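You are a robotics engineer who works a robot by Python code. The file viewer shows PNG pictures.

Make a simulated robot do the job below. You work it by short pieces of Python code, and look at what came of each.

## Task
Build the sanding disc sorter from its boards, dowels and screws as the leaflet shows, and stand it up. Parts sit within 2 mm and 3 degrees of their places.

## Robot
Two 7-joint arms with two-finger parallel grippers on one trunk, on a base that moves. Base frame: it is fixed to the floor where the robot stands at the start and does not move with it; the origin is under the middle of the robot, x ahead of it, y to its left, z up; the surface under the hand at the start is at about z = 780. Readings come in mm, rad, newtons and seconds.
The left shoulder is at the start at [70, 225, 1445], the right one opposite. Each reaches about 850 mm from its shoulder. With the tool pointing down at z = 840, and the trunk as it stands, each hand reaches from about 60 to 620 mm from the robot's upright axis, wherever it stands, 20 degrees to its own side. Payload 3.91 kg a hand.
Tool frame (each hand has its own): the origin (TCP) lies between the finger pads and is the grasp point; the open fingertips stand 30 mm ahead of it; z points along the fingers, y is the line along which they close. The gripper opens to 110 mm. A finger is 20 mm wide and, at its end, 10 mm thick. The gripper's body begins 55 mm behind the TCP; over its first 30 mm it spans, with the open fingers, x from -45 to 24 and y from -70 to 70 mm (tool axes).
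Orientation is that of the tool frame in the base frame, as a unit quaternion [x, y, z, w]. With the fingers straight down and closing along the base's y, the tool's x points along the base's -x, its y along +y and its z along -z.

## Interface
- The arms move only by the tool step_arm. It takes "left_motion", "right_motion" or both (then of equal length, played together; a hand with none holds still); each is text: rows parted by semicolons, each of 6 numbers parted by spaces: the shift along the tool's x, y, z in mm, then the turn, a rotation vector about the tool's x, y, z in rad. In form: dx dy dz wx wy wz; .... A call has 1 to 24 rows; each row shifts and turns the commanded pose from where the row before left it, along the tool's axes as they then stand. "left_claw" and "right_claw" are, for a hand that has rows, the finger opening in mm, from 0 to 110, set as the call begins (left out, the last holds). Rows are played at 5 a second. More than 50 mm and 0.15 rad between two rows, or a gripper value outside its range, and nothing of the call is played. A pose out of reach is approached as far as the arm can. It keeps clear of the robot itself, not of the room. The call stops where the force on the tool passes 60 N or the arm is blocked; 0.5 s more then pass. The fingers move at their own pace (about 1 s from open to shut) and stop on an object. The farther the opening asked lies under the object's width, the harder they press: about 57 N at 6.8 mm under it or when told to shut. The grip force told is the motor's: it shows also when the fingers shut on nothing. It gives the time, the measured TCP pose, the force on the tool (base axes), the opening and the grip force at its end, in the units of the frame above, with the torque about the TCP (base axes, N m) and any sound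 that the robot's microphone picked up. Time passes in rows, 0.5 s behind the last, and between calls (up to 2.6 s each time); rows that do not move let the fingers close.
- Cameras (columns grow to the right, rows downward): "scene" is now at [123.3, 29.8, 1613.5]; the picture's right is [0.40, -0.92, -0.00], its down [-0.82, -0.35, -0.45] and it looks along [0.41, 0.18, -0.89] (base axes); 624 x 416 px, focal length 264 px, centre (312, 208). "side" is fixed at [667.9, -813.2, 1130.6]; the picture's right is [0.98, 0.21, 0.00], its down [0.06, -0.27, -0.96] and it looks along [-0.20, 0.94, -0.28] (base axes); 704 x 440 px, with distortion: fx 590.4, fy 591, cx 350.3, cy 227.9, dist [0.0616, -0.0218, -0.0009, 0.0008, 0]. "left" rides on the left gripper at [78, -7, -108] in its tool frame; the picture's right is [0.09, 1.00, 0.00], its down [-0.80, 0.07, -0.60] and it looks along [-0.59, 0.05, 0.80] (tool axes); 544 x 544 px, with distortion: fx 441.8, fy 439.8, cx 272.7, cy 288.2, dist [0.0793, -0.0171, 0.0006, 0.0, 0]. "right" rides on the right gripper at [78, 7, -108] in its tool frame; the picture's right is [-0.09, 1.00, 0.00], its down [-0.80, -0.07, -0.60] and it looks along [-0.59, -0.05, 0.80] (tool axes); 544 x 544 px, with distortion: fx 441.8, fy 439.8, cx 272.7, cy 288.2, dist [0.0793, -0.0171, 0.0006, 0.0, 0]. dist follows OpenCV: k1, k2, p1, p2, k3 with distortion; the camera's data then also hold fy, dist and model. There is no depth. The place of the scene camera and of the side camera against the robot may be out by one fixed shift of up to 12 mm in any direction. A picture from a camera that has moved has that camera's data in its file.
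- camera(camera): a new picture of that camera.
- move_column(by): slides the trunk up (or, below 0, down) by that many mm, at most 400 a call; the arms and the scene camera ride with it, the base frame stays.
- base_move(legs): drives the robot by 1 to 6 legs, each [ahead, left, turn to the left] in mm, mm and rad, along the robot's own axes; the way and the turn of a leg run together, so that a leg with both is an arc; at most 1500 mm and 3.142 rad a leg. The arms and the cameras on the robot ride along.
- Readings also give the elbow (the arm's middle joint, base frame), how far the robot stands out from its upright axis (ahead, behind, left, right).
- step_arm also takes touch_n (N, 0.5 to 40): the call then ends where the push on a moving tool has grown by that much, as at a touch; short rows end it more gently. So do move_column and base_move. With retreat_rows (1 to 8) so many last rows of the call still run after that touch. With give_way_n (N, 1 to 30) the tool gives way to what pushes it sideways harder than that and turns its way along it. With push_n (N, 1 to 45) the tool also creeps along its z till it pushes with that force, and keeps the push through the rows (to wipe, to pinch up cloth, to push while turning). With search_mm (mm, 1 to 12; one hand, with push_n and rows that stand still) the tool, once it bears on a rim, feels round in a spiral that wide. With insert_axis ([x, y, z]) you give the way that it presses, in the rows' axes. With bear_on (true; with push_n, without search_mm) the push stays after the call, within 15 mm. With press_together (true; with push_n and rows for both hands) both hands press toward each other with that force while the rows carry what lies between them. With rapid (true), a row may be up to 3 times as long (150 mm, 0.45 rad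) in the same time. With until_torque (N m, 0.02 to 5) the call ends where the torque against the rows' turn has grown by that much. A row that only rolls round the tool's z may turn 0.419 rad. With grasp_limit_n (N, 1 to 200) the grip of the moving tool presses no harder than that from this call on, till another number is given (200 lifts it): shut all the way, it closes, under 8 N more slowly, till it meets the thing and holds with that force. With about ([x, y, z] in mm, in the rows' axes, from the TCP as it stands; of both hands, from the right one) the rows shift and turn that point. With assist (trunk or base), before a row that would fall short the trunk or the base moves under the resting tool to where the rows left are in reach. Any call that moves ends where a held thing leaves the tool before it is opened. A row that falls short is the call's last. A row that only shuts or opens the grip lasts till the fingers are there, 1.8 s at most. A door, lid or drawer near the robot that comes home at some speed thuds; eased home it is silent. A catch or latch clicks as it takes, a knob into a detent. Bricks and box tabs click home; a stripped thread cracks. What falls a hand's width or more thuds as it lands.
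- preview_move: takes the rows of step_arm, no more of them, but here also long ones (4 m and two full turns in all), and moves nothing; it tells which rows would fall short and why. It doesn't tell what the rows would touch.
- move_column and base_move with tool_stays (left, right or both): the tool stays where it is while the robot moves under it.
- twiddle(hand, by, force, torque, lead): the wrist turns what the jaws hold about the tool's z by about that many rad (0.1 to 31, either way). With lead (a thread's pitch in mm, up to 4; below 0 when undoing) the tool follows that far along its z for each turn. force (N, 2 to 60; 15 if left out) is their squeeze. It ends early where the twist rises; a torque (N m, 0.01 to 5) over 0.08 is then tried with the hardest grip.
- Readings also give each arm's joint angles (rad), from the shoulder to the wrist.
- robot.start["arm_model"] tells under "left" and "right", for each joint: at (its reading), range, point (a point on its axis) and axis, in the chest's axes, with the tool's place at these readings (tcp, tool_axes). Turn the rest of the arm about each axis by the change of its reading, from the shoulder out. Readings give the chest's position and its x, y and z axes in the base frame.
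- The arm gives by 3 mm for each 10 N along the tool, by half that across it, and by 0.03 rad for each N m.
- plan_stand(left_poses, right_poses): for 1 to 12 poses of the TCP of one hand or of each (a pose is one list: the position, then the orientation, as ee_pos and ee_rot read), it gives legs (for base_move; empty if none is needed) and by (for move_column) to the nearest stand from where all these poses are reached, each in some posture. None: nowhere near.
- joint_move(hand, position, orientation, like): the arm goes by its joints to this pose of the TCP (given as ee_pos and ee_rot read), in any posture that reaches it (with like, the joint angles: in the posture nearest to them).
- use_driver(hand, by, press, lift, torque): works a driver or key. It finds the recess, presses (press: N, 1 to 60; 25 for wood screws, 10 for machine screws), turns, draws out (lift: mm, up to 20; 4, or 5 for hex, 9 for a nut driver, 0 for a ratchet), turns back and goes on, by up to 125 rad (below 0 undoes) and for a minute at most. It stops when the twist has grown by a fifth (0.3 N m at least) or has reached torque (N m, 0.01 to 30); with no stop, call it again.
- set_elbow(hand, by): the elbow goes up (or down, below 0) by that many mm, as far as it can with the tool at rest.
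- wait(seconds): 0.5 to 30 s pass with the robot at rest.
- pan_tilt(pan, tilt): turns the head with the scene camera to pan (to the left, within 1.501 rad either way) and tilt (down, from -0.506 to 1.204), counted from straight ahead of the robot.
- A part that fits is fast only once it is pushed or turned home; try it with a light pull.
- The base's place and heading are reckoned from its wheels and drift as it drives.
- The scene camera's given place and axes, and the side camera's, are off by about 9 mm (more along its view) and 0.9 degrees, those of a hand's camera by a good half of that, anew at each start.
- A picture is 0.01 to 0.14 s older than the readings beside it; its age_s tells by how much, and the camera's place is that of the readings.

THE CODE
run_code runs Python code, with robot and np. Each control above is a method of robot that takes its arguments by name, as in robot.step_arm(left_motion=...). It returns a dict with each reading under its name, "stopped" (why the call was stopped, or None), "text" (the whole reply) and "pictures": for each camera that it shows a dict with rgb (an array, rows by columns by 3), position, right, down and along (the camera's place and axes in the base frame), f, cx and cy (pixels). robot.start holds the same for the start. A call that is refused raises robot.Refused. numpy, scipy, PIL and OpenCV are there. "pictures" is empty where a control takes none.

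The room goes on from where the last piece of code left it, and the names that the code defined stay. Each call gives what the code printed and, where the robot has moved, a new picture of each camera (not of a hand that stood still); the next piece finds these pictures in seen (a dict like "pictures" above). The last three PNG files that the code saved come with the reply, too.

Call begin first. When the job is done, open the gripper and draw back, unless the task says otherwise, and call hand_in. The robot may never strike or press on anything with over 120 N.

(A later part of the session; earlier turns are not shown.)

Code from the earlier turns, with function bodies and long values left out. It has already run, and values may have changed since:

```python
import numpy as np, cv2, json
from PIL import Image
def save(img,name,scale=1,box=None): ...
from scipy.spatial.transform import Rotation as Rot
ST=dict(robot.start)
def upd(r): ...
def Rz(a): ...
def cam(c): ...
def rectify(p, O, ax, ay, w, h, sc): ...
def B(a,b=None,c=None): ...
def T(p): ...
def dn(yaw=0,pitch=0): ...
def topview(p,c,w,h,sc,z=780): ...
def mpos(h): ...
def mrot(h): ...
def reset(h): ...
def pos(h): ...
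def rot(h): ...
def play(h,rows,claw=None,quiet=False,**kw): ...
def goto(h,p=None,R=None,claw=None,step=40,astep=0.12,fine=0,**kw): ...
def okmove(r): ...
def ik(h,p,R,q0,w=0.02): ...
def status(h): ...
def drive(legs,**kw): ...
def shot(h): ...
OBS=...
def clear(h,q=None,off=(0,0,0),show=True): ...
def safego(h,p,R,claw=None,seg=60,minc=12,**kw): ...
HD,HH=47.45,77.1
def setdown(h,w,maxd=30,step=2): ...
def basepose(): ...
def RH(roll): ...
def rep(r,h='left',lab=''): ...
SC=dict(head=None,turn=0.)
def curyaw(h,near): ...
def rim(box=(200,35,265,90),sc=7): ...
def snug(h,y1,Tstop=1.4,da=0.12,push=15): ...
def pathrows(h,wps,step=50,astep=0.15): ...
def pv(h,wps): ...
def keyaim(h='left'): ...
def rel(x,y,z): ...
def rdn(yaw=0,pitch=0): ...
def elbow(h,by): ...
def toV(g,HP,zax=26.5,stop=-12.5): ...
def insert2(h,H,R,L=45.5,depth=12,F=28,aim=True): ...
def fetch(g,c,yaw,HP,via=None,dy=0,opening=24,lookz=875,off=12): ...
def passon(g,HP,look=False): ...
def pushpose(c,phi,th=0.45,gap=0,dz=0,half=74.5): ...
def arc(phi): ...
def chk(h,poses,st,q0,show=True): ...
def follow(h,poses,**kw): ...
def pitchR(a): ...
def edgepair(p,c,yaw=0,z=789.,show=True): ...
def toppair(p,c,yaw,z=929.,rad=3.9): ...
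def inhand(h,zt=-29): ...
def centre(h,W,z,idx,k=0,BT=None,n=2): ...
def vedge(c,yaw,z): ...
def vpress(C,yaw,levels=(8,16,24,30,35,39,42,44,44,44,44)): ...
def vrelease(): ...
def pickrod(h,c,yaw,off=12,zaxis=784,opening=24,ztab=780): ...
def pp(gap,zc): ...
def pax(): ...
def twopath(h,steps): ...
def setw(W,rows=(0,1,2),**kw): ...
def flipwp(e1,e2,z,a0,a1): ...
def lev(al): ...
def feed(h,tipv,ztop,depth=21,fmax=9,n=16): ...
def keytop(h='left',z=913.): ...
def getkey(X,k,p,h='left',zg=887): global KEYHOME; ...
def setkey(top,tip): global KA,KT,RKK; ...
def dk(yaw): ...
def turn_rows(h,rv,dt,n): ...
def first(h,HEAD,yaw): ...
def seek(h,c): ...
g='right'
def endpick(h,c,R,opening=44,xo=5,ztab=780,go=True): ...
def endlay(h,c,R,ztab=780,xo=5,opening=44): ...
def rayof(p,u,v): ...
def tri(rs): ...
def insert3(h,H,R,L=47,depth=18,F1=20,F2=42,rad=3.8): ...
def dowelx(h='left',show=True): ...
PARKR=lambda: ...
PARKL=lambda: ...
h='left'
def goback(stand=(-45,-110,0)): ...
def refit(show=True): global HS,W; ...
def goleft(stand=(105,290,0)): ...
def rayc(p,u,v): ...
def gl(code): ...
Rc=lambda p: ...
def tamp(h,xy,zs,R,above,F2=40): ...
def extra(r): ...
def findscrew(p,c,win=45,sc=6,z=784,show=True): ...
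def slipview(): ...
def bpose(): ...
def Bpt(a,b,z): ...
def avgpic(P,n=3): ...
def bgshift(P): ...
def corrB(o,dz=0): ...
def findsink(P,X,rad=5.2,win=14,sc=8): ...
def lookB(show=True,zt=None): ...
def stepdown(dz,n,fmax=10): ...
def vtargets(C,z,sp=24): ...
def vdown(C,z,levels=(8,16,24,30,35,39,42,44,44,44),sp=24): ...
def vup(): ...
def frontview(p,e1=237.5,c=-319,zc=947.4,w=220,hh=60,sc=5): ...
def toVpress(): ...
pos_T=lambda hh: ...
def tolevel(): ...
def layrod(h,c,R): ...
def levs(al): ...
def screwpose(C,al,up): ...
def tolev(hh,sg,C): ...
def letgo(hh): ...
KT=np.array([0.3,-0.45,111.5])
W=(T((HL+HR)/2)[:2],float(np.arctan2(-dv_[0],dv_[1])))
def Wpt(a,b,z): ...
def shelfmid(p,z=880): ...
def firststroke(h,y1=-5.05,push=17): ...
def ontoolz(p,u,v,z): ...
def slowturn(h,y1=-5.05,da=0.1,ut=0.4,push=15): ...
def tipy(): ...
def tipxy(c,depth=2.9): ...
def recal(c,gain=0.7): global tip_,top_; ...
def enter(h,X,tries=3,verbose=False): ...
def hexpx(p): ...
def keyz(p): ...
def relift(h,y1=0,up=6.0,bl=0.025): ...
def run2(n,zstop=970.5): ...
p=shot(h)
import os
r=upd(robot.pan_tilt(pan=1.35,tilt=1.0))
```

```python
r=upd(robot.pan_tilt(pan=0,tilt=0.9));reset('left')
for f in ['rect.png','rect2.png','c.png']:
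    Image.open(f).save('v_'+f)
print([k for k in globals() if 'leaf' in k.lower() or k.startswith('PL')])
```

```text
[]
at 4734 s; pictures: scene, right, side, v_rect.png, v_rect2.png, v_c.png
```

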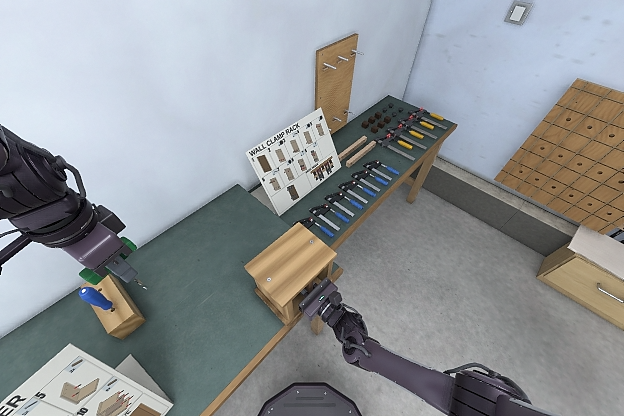

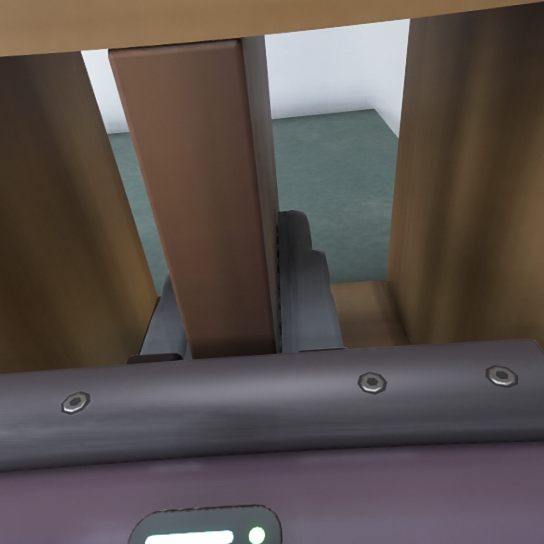

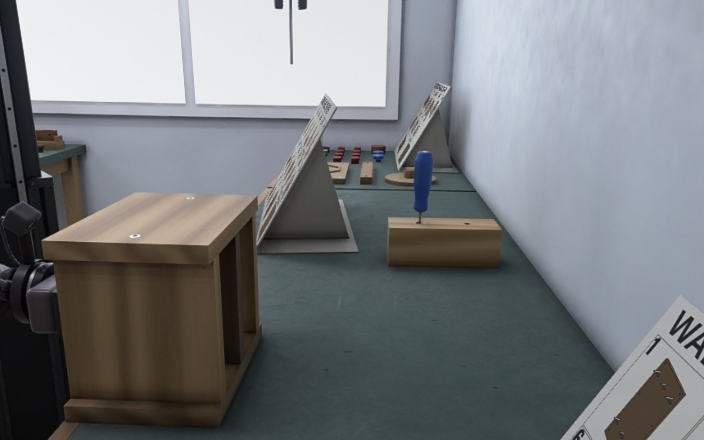

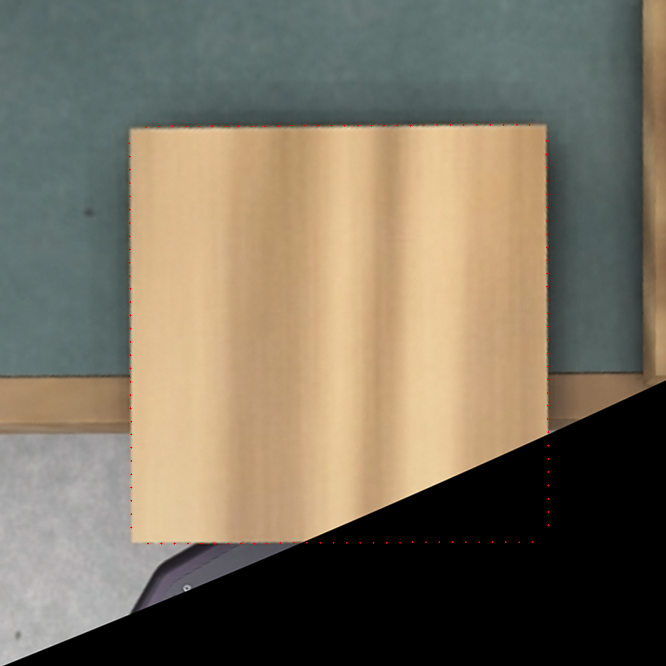

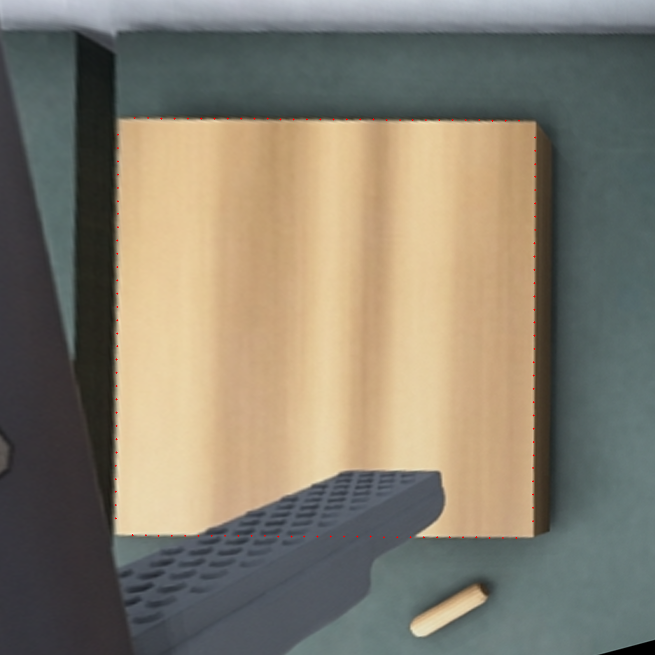

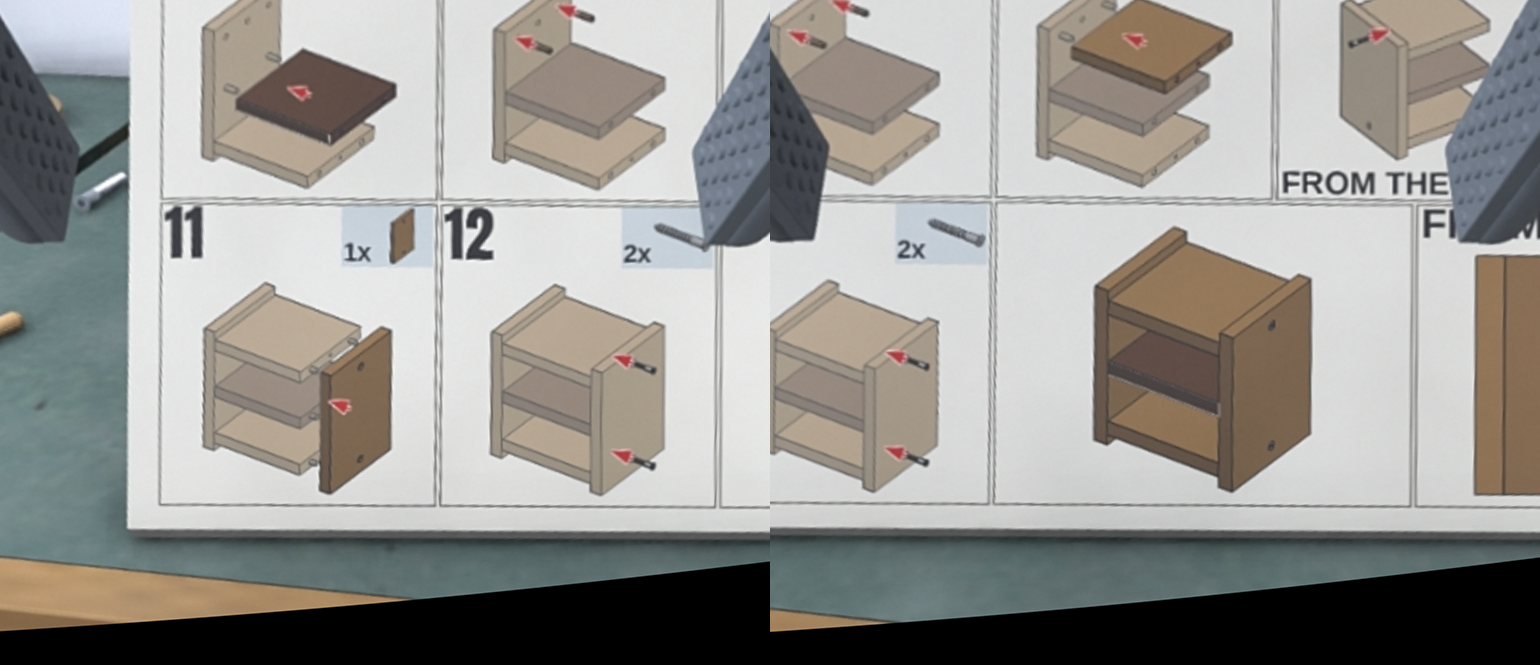

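```python
reset('right');status('right');print(T(mpos(g)),np.round(Rot.from_matrix((Rz(W[1])@RH(np.pi)).T@mrot(g)).as_rotvec(),3))
P1=B(289,-323,950);P2=B(320,-305,950);P3=B(330,-305,879)
print(pv(g,[(P1,RH(np.pi)),(P2,RH(np.pi)),(P2,RH(np.pi/2)),(P2,RH(0)),(P2,RH(-np.pi/2)),(P3,RH(-np.pi/2)),(B(170,-305,879),RH(-np.pi/2))]))
q=np.array(ST['right_joint angles'])
for p_,ro in [(P1,np.pi),(P2,np.pi),(P2,2.3),(P2,1.57),(P2,.8),(P2,0),(P2,-.8),(P2,-1.57),(P3,-1.57),(B(170,-305,879),-1.57)]:
    q,e,ea=ik(g,p_,RH(ro),q);print(T(p_).round(),ro,q.round(2),round(e,1),round(ea,3))
```

```text
right T [ 289.92 -322.8   874.9 ] q [0.211, 0.136, -1.159, 0.719, 0.476, 0.744, -2.543] elb [-131. -290. 1144.] F [-0.5  0.7 -0.2] M [ 0.   -0.67  0.13] gap 18.0 33.8
[ 289.92 -322.8   874.9 ] [-0.01  0.   -0.  ]
every row is in reach
[ 289. -323.  950.] 3.141592653589793 [ 0.2   0.39 -1.21  1.22  0.43  0.47 -2.58] 0.0 0.0
[ 320. -305.  950.] 3.141592653589793 [ 0.23  0.29 -1.22  1.14  0.42  0.45 -2.61] 0.0 0.0
[ 320. -305.  950.] 2.3 [ 0.12  0.25 -0.97  1.17  0.18  0.5  -1.98] 0.0 0.0
[ 320. -305.  950.] 1.57 [ 0.03  0.18 -0.77  1.17 -0.05  0.5  -1.44] 0.0 0.0
[ 320. -305.  950.] 0.8 [-0.03  0.09 -0.55  1.16 -0.29  0.48 -0.88] 0.0 0.0
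[ 320. -305.  950.] 0 [-0.07 -0.02 -0.34  1.13 -0.53  0.42 -0.29] 0.0 0.0
[ 320. -305.  950.] -0.8 [-0.09 -0.14 -0.13  1.08 -0.74  0.33  0.32] 0.0 0.0
[ 320. -305.  950.] -1.57 [-0.08 -0.25  0.08  1.03 -0.9   0.22  0.93] 0.0 0.0
[ 330. -305.  879.] -1.57 [ 0.25 -0.13 -0.28  0.42 -0.7   0.71  1.01] 0.1 0.001
[ 170. -305.  879.] -1.57 [-0.22  0.09 -0.13  0.98 -0.88  0.64  1.02] 0.0 0.0
at 4734 s; pictures: scene, side
```

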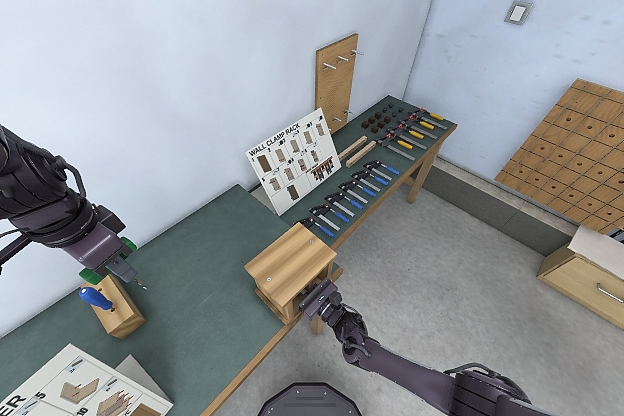

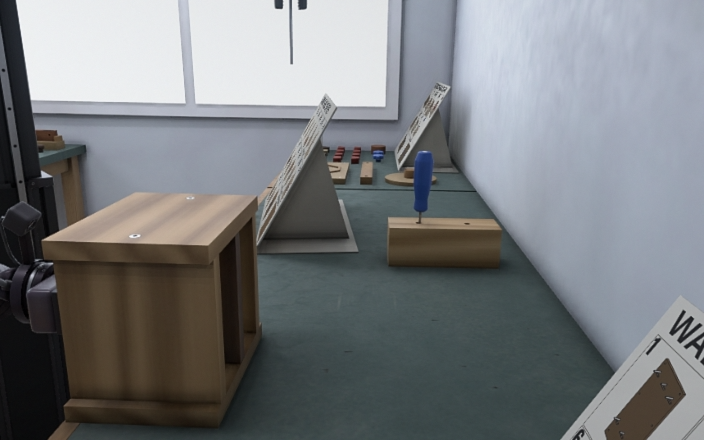

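```python
r=play(g,[[0]*6]*5,claw=0,quiet=True);status(g)
p0_=shot(g)
r=goto(g,pos(g)+[0,0,20],rot(g),step=3,quiet=True);print(okmove(r));status(g)
r=goto(g,B(292,-321,952),rot(g),step=7,quiet=True);print(okmove(r));status(g)
p1_=shot(g);save(np.hstack([p0_['rgb'],p1_['rgb']]),'cmp.png')
```

```text
right T [ 289.82 -324.    874.  ] q [0.215, 0.133, -1.159, 0.709, 0.475, 0.763, -2.541] elb [-128. -288. 1141.] F [-2.6 -1.4  0.2] M [-0.09 -0.95 -0.56] gap 17.9 57.4
True
right T [ 290.21 -323.87  894.1 ] q [0.204, 0.236, -1.203, 0.908, 0.48, 0.637, -2.543] elb [-155. -304. 1145.] F [ -0.8  -0.5 -16.1] M [0.01 0.4  0.03] gap 17.8 57.5
True
right T [ 292.12 -321.1   952.  ] q [0.206, 0.394, -1.241, 1.239, 0.475, 0.45, -2.569] elb [-190. -338. 1158.] F [ -0.4  -0.1 -15.9] M [ 0.01  0.4  -0.02] gap 17.8 57.5
at 4739 s; pictures: scene, right, side, cmp.png
```

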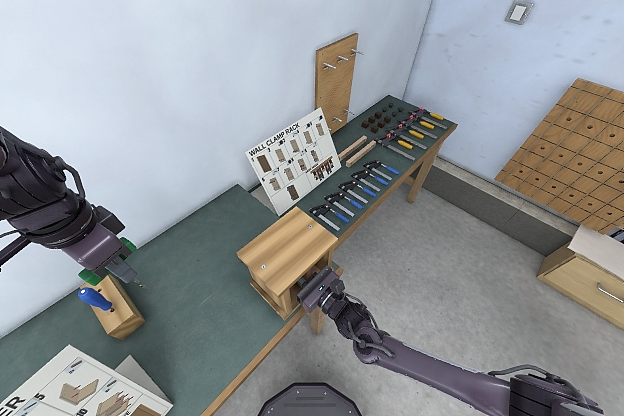

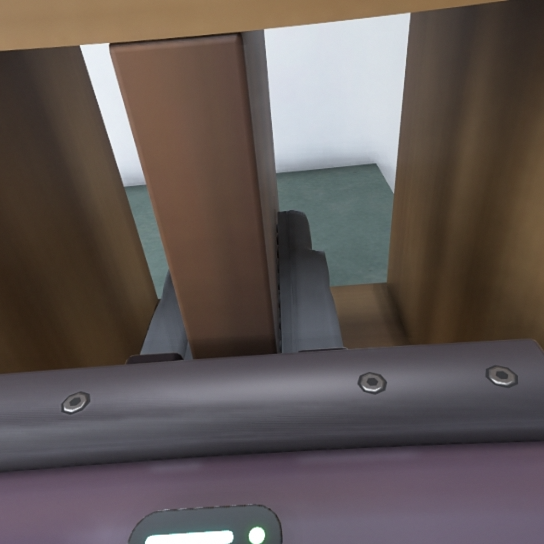

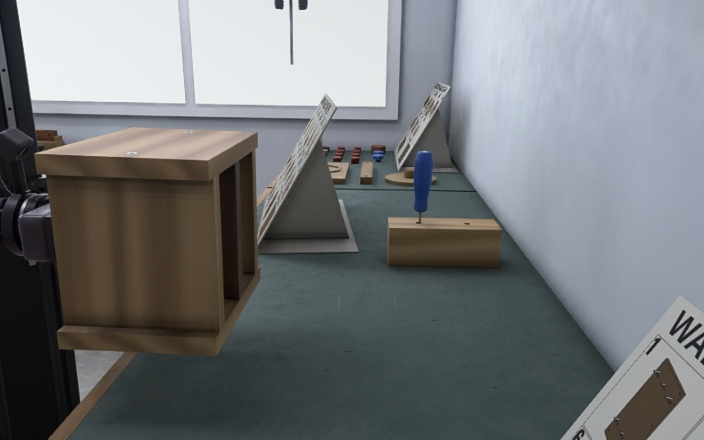

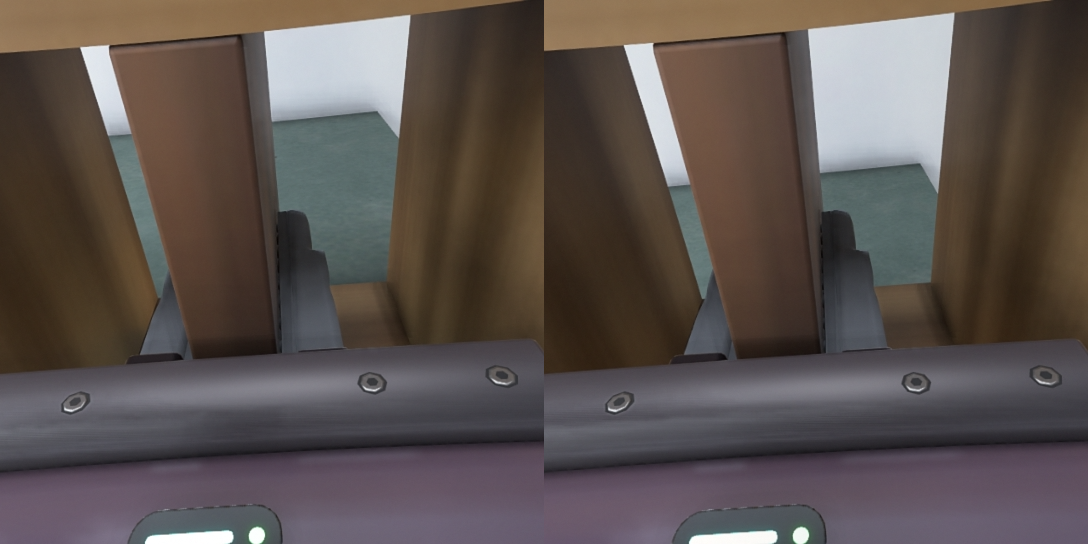

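```python
P2=B(320,-305,952)
r=goto(g,P2,RH(np.pi),step=10,quiet=True);print(okmove(r))
for ro in (np.pi/2,0):
    r=goto(g,P2,RH(ro),astep=0.07,quiet=True);print(ro,okmove(r),extra(r));status(g)
    if not okmove(r): break
p1_=shot(g);save(np.hstack([p0_['rgb'],p1_['rgb']]),'cmp.png')
```

```text
True
1.5707963267948966 True []
right T [ 319.82 -305.22  951.85] q [0.04, 0.213, -0.826, 1.204, 0.023, 0.499, -1.391] elb [-180. -276. 1140.] F [ -1.1   0.4 -16.7] M [-0.01  0.45 -0.01] gap 17.8 56.4
0 True []
right T [ 319.79 -305.25  951.95] q [-0.084, 0.01, -0.391, 1.162, -0.466, 0.44, -0.239] elb [-166. -215. 1135.] F [  0.   -0.3 -15.9] M [0.04 0.41 0.02] gap 17.8 56.9
at 4751 s; pictures: scene, right, side, cmp.png
```

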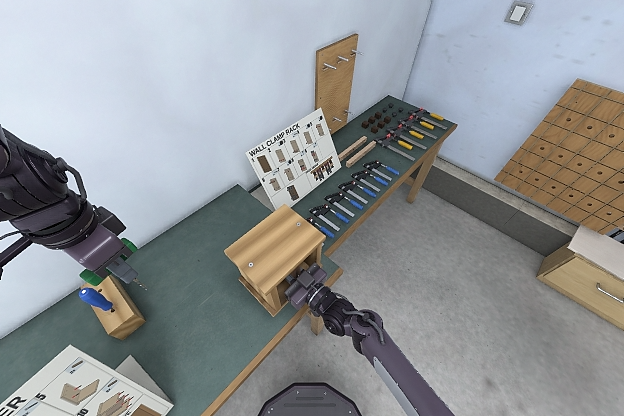

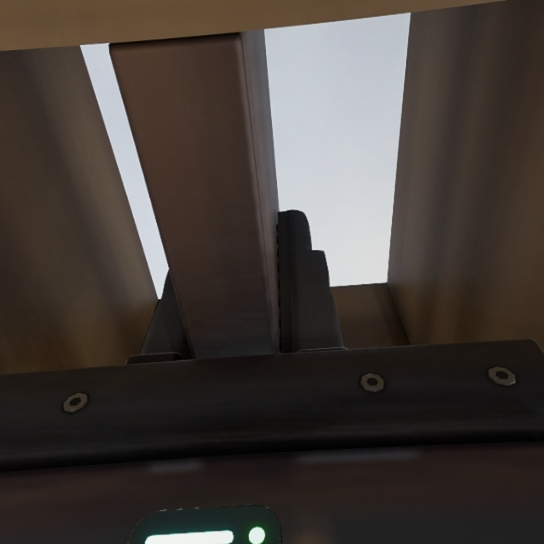

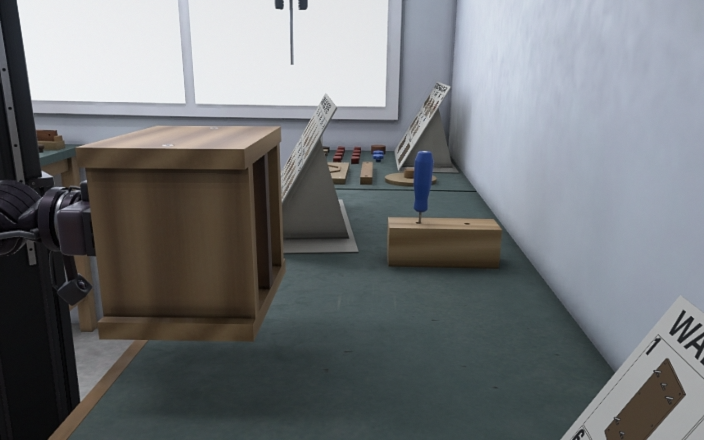

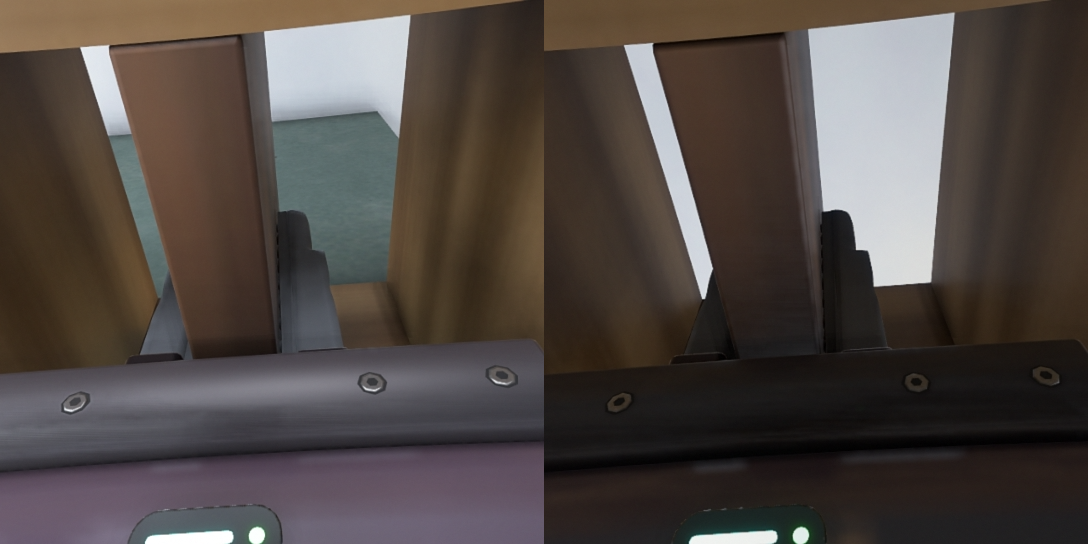

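```python
RS=RH(-np.pi/2)
r=goto(g,P2,RS,astep=0.07,quiet=True);print(okmove(r),extra(r));status(g)
r=goto(g,B(322,-305,893),RS,step=8,touch_n=8,quiet=True);print(okmove(r),extra(r));status(g)
print(np.round(Rot.from_matrix(RS.T@mrot(g)).as_rotvec(),3))
ps=cam('side');save(cv2.resize(ps['rgb'][130:440,0:400],None,fx=2.5,fy=2.5,interpolation=cv2.INTER_CUBIC),'s.png')
```

```text
True []
right T [ 319.79 -305.14  952.07] q [-0.106, -0.155, -0.099, 1.103, -0.761, 0.312, 1.068] elb [-136. -179. 1143.] F [  0.3   1.  -16.1] M [-0.    0.42  0.  ] gap 17.8 57.2
True []
right T [ 322.23 -304.64  892.85] q [0.112, -0.113, -0.188, 0.654, -0.756, 0.571, 0.988] elb [ -96. -237. 1145.] F [  0.4   0.1 -16.1] M [-0.01  0.43 -0.02] gap 17.8 57.1
[0.   0.01 0.  ]
at 4759 s; pictures: scene, right, side, s.png
```

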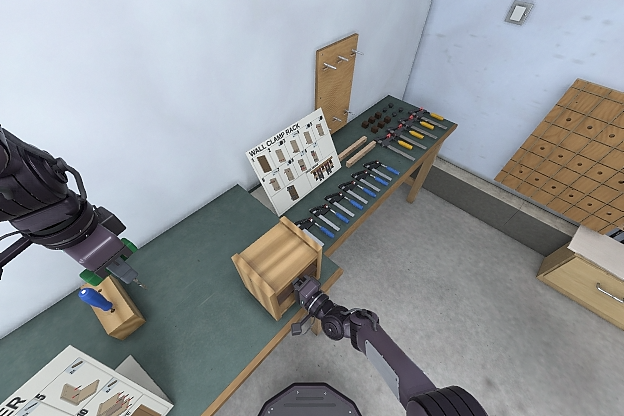

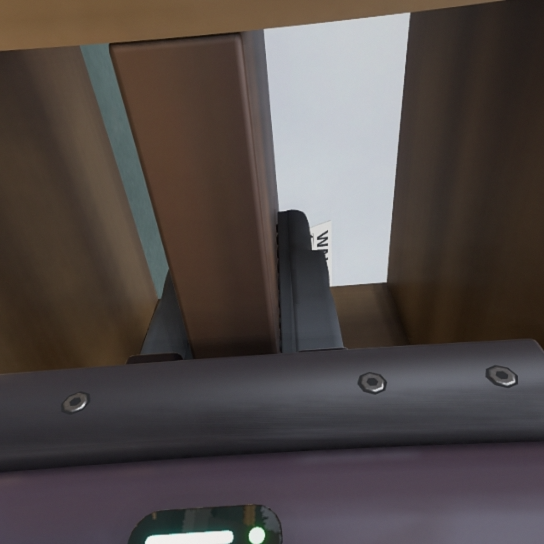

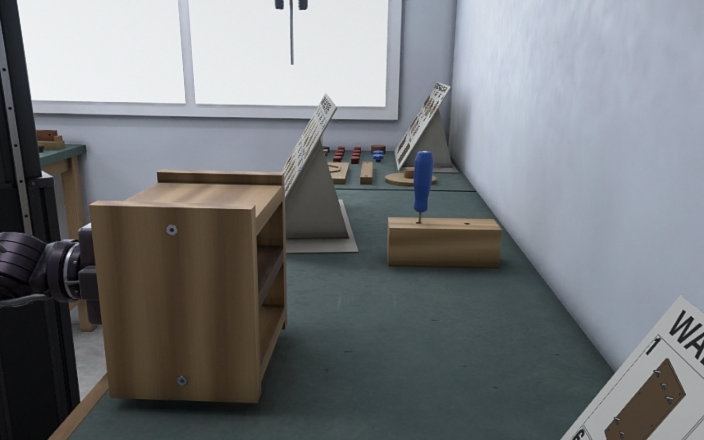

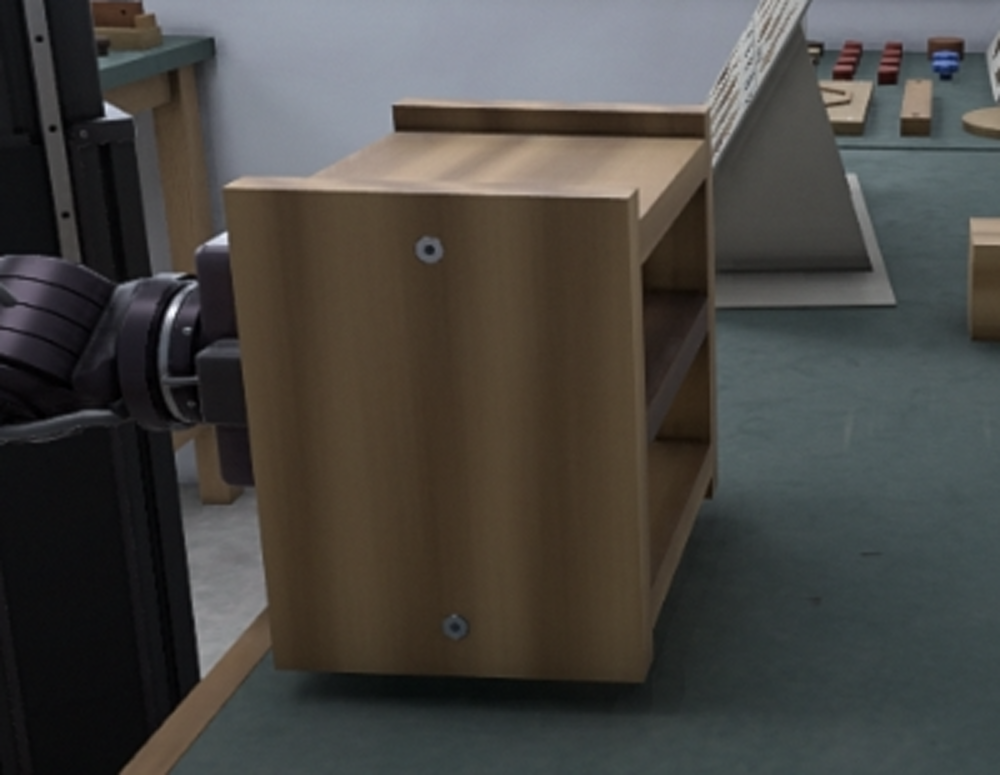

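```python
setdown(g,16.3,maxd=19,step=1.5);status(g)
```

```text
set down [ 324.42 -304.32  880.4 ] Fz 0.17
right T [ 324.42 -304.32  880.4 ] q [0.202, -0.117, -0.244, 0.483, -0.731, 0.681, 0.984] elb [ -79. -251. 1149.] F [-1.   2.8 -1.4] M [ 0.29 -0.65  0.57] gap 17.8 56.2
at 4764 s; pictures: scene, right, side
```

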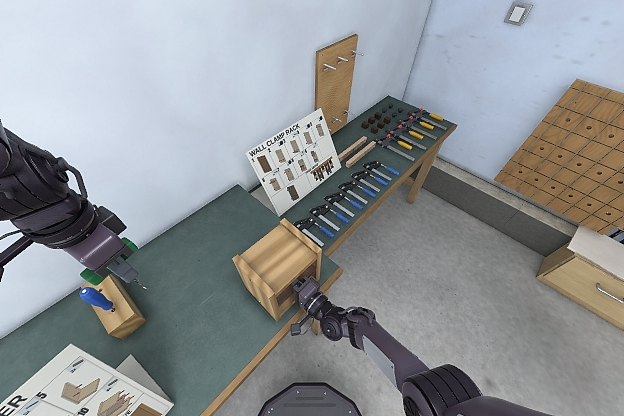

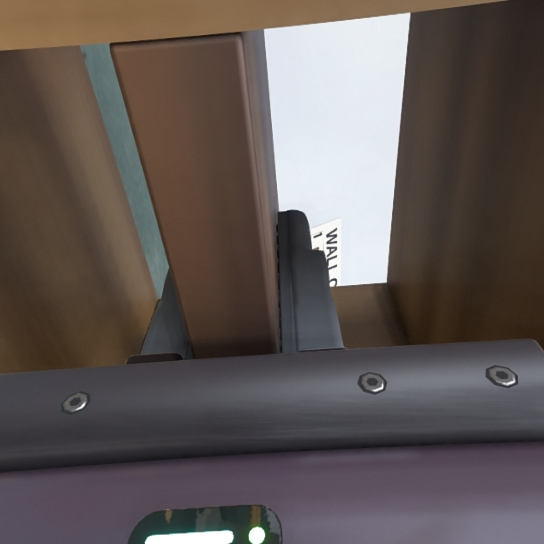

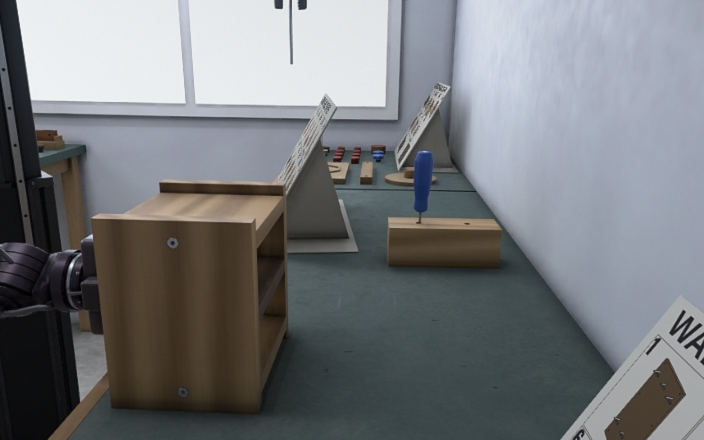

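```python
r=play(g,[[0]*6]*4,claw=16.5,quiet=True);status(g)
r=play(g,[[0]*6]*4,claw=36,quiet=True);status(g);reset(g)
r=goto(g,B(324,-304.5,880.5),RS,quiet=True)
r=goto(g,B(185,-304.5,882),RS,step=10,touch_n=5,quiet=True);print(okmove(r),extra(r));status(g)
```

```text
right T [ 324.08 -304.57  880.1 ] q [0.197, -0.112, -0.246, 0.494, -0.738, 0.679, 0.986] elb [ -82. -253. 1149.] F [-0.6 -0.4 -9.4] M [ 0.06  0.02 -0.13] gap 18.2 13.3
right T [ 323.52 -304.85  879.53] q [0.206, -0.113, -0.251, 0.478, -0.733, 0.686, 0.988] elb [ -80. -252. 1146.] F [ 1.  -0.8  0.2] M [-0.03 -0.   -0.03] gap 36.1 0.0
True []
right T [ 185.43 -304.17  881.63] q [-0.192, 0.054, -0.094, 0.944, -0.92, 0.609, 0.972] elb [-198. -205. 1139.] F [-0.8 -0.1 -0.6] M [0.03 0.04 0.03] gap 36.1 0.1
at 4778 s; pictures: scene, right, side
```

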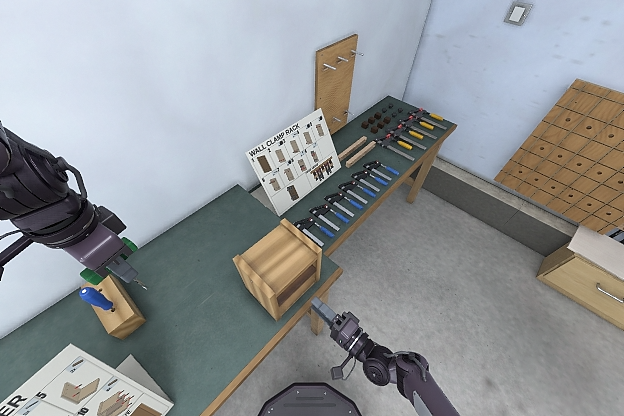

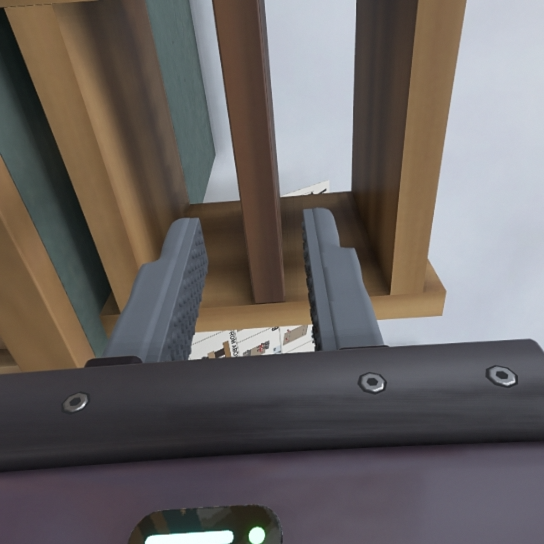

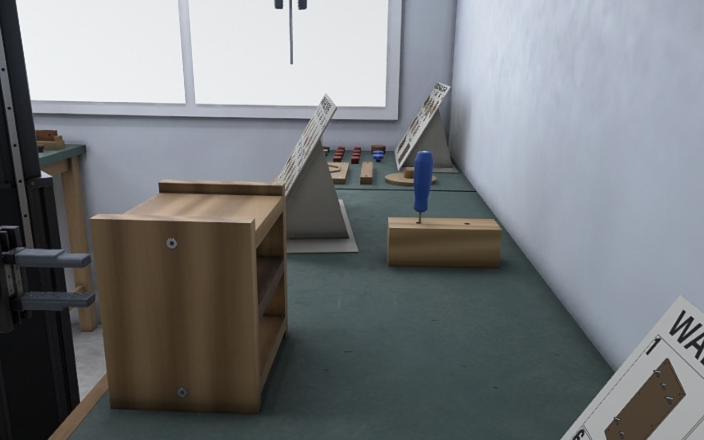

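```python
OBS['work']=np.array([(a,b,z) for a in np.linspace(273,424,8) for b in np.linspace(-398,-212,9) for z in np.linspace(790,978,8)])
Rv=Rz(0.45)@RS;Cw=B(25,-305,885);Pv=Cw-Rv@np.array([78,7,-108.])
print(T(Pv),pv(g,[(B(160,-320,890),RS),(Pv,Rv)]))
print(safego(g,B(160,-320,890),RS,claw=110,quiet=True),safego(g,Pv,Rv,quiet=True));status(g)
pf=shot(g)
```

```text
[ 156.18 -328.26  878.  ] every row is in reach
True True
right T [ 156.25 -328.28  877.77] q [0.267, 0.286, -0.656, 0.506, -1.196, 0.927, 0.932] elb [-155. -338. 1159.] F [-0.8 -0.3  1. ] M [-0.03  0.02  0.01] gap 109.7 0.1
at 4781 s; pictures: scene, right, side
```

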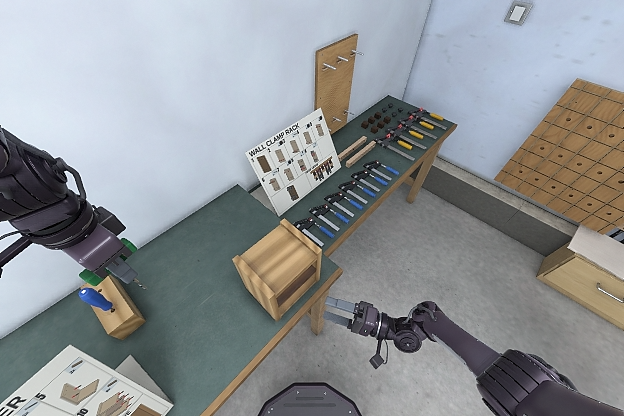

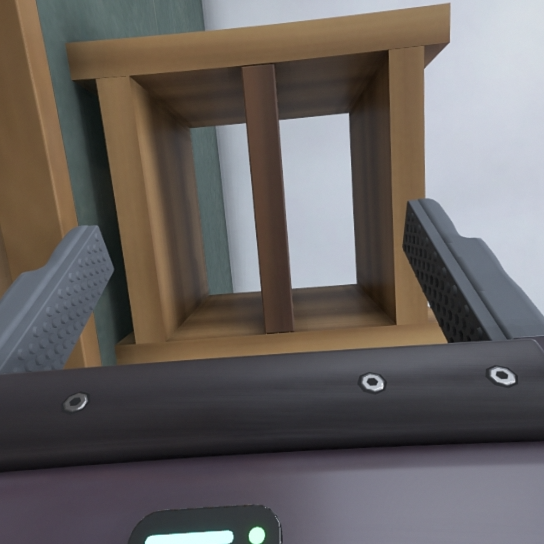

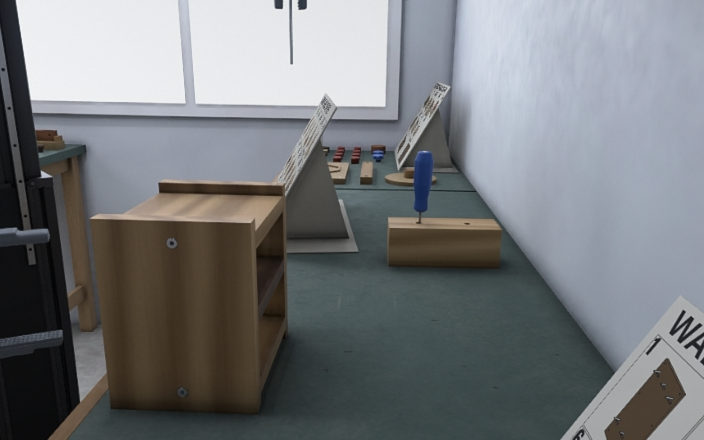

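```python
im=rectify(pf,B(274,-304.5,879),B(0,-1,0),np.array([0,0,-1.]),220,230,4.5).copy()
im=np.clip(im.astype(float)*1.35,0,255).astype(np.uint8)
def q_(b,z): return (int(round((110+b)*4.5)),int(round((115-z)*4.5)))
im2=im.copy()
for b0,b1,z0,z1 in [(-92.7,-74.7,-98.6,98.6),(74.7,92.7,-98.6,98.6)]+[(-74.7,74.7,k*HH-9,k*HH+9) for k in(-1,0,1)]:
    cv2.rectangle(im2,q_(b0,z1),q_(b1,z0),(255,0,0),1)
save(im,'a.png');save(im2,'b.png')
```

```text
at 4781 s; pictures: a.png, b.png
```

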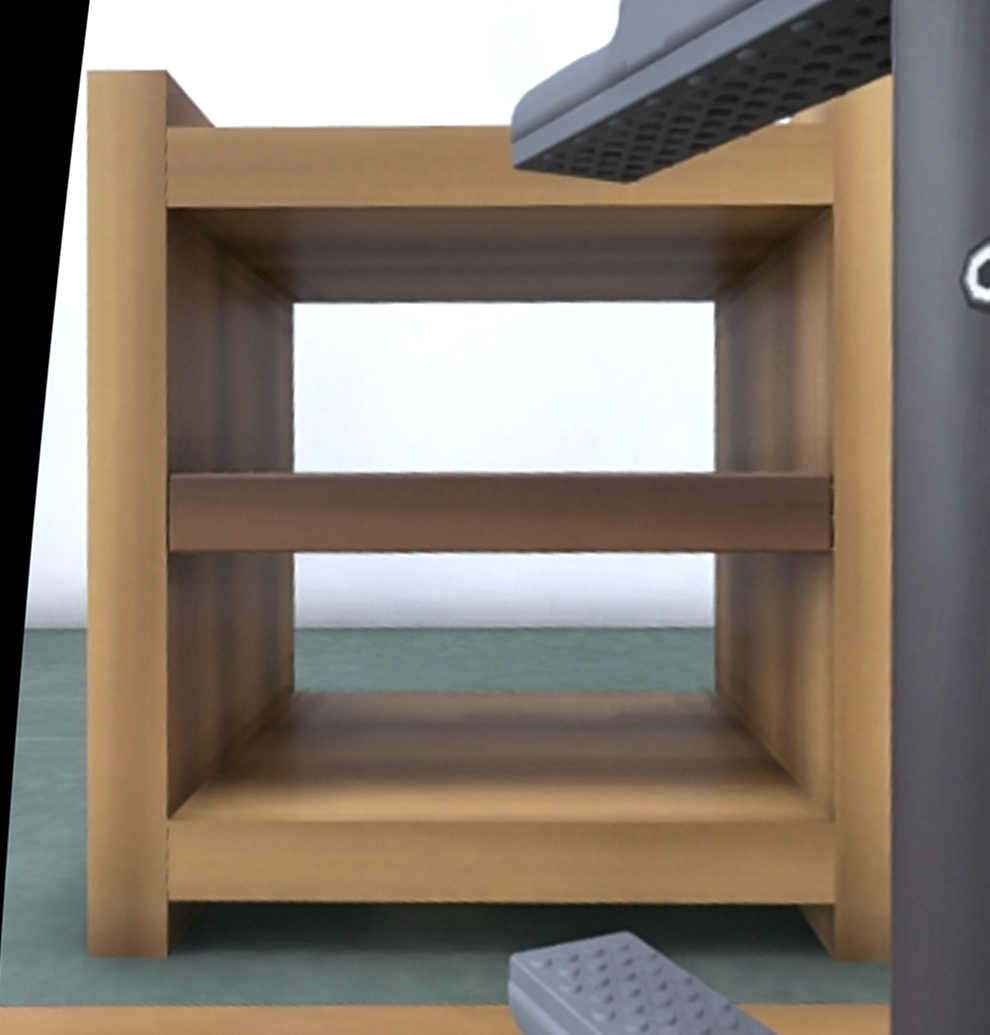

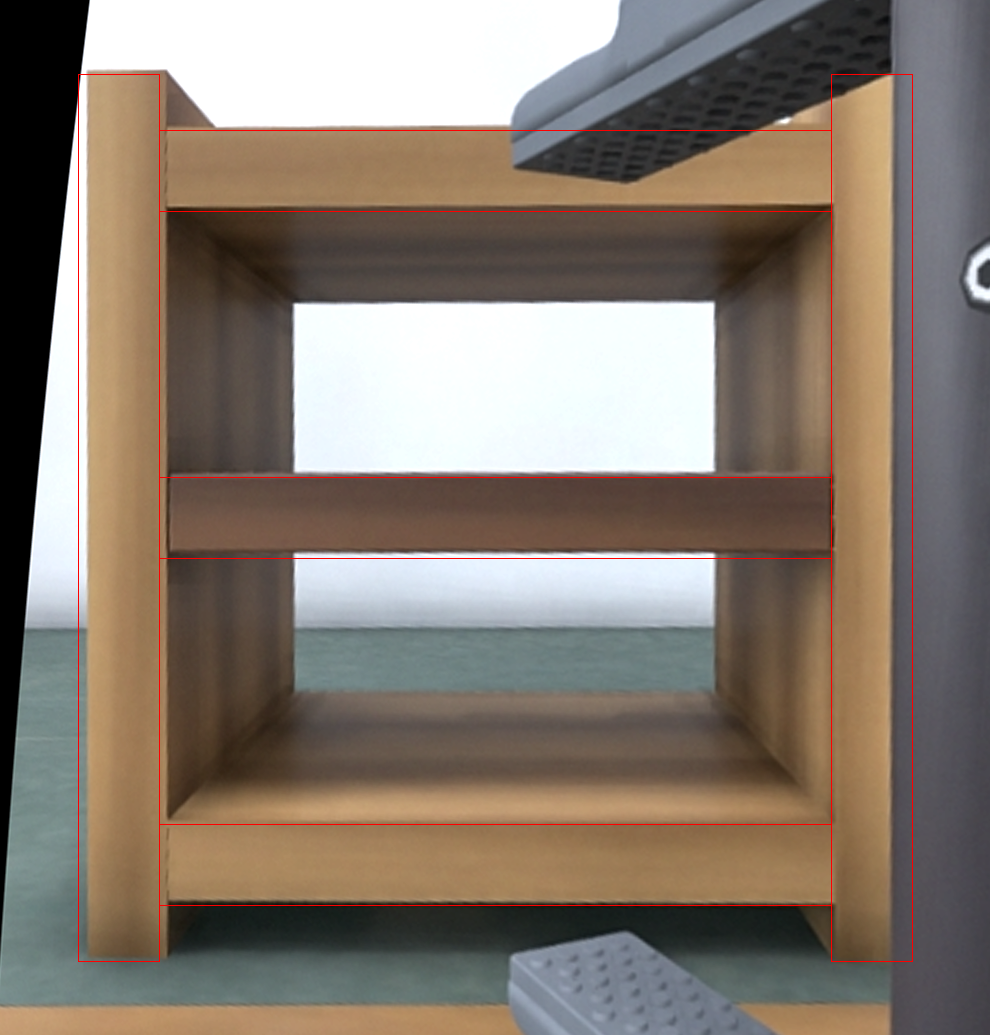

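```python
print(safego(g,B(150,-330,930),RS,claw=40,quiet=True),safego(g,B(155,-330,1010),RH(0),quiet=True));status(g)
elbow(g,200)
print(safego(g,B(190,-380,1100),dn(0.2,0.9),quiet=True));status(g);clear(g)
print(T(PARKR()[0]),basepose())
```

```text
True True
right T [ 154.84 -329.91 1010.05] q [-0.529, 0.283, -0.154, 1.721, -0.586, 0.445, -0.093] elb [-310. -184. 1178.] F [0.  0.2 0. ] M [-0.02  0.04  0.01] gap 40.0 0.1
['right hand out of reach, approached as far as the arm can: row 1']
right T [ 154.7  -329.99 1010.3 ] q [0.442, 0.84, -1.845, 1.662, 0.976, 0.3, 0.794] elb [-257. -427. 1239.] F [0.1 0.2 0.4] M [-0.02 -0.03 -0.06] gap 40.0 0.1
True
right T [ 189.64 -380.67 1100.03] q [1.114, 1.159, -1.74, 2.159, -0.23, -0.218, 1.134] elb [-273. -496. 1369.] F [-0.1 -0.6 -0.3] M [0.   0.03 0.04] gap 40.0 0.2
right clear [(117, 'finger', 'work'), (122, 'finger', 'work'), (187, 'body', 'work')]
[ -96.47 -518.75 1170.  ] (array([-48.77, -17.73]), -0.81)
at 4793 s; pictures: scene, right, side
```

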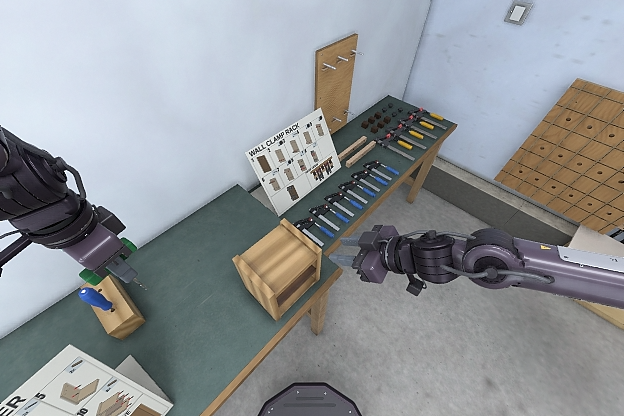

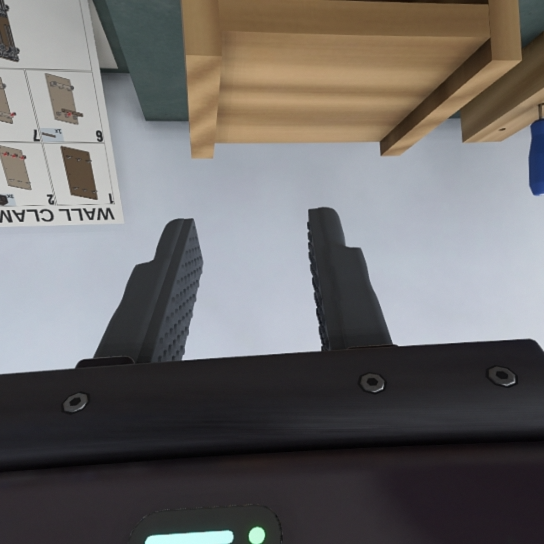

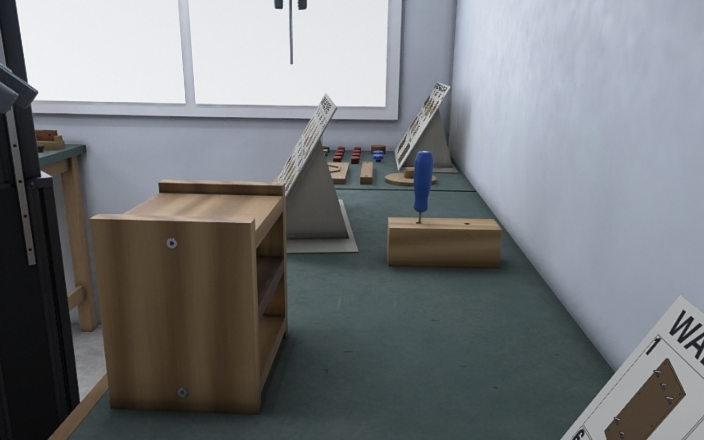

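```python
print(safego(g,B(170,-400,1200),dn(0.3,0.7),quiet=True),safego(g,rel(360,-330,1230),rdn(1.2,0.5),quiet=True));status(g)
reset(h)
print(safego(h,rel(470,170,1230),dk(-1.57-0.81),quiet=True));status(h)
clear(h);clear(g)
r=drive([[0,0,0.81]]);clear(h);clear(g);status(h);status(g)
```

```text
True True
right T [ -39.69 -506.16 1229.97] q [1.567, 1.768, -1.438, 2.197, -1.288, 0.408, 0.892] elb [-403. -397. 1436.] F [ 0.2 -0.3 -0.6] M [ 0.04 -0.01 -0.04] gap 40.0 0.1
True
left T [ 398.9  -240.83 1229.72] q [2.213, 0.593, -2.232, 1.888, -1.162, 0.407, 1.21] elb [ 423.   38. 1586.] F [ 0.7  0.5 -0.4] M [-0.01  0.04  0.  ] gap 21.1 53.2
left clear [(219, 'finger', 'work'), (220, 'finger', 'work'), (291, 'body', 'work')]
right clear [(387, 'finger', 'work'), (390, 'finger', 'work'), (448, 'body', 'work')]
base [-48.77 -16.51] hd -0.005 []
left clear [(153, 'finger', 'leaf'), (161, 'finger', 'leaf'), (223, 'body', 'leaf')]
right clear [(224, 'finger', 'work'), (225, 'finger', 'work'), (289, 'body', 'work')]
left T [ 422.68  151.23 1230.6 ] q [2.213, 0.588, -2.232, 1.887, -1.164, 0.408, 1.206] elb [ 236.  360. 1587.] F [ 0.   0.7 -1.9] M [0.   0.03 0.  ] gap 21.1 53.4
right T [ 312.1  -350.93 1230.2 ] q [1.712, 1.773, -1.592, 2.199, -1.3, 0.38, 0.876] elb [ -21. -540. 1435.] F [-0.5  0.7  0.3] M [ 0.01 -0.01  0.01] gap 40.0 0.0
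at 4809 s; pictures: scene, right, left, side
```

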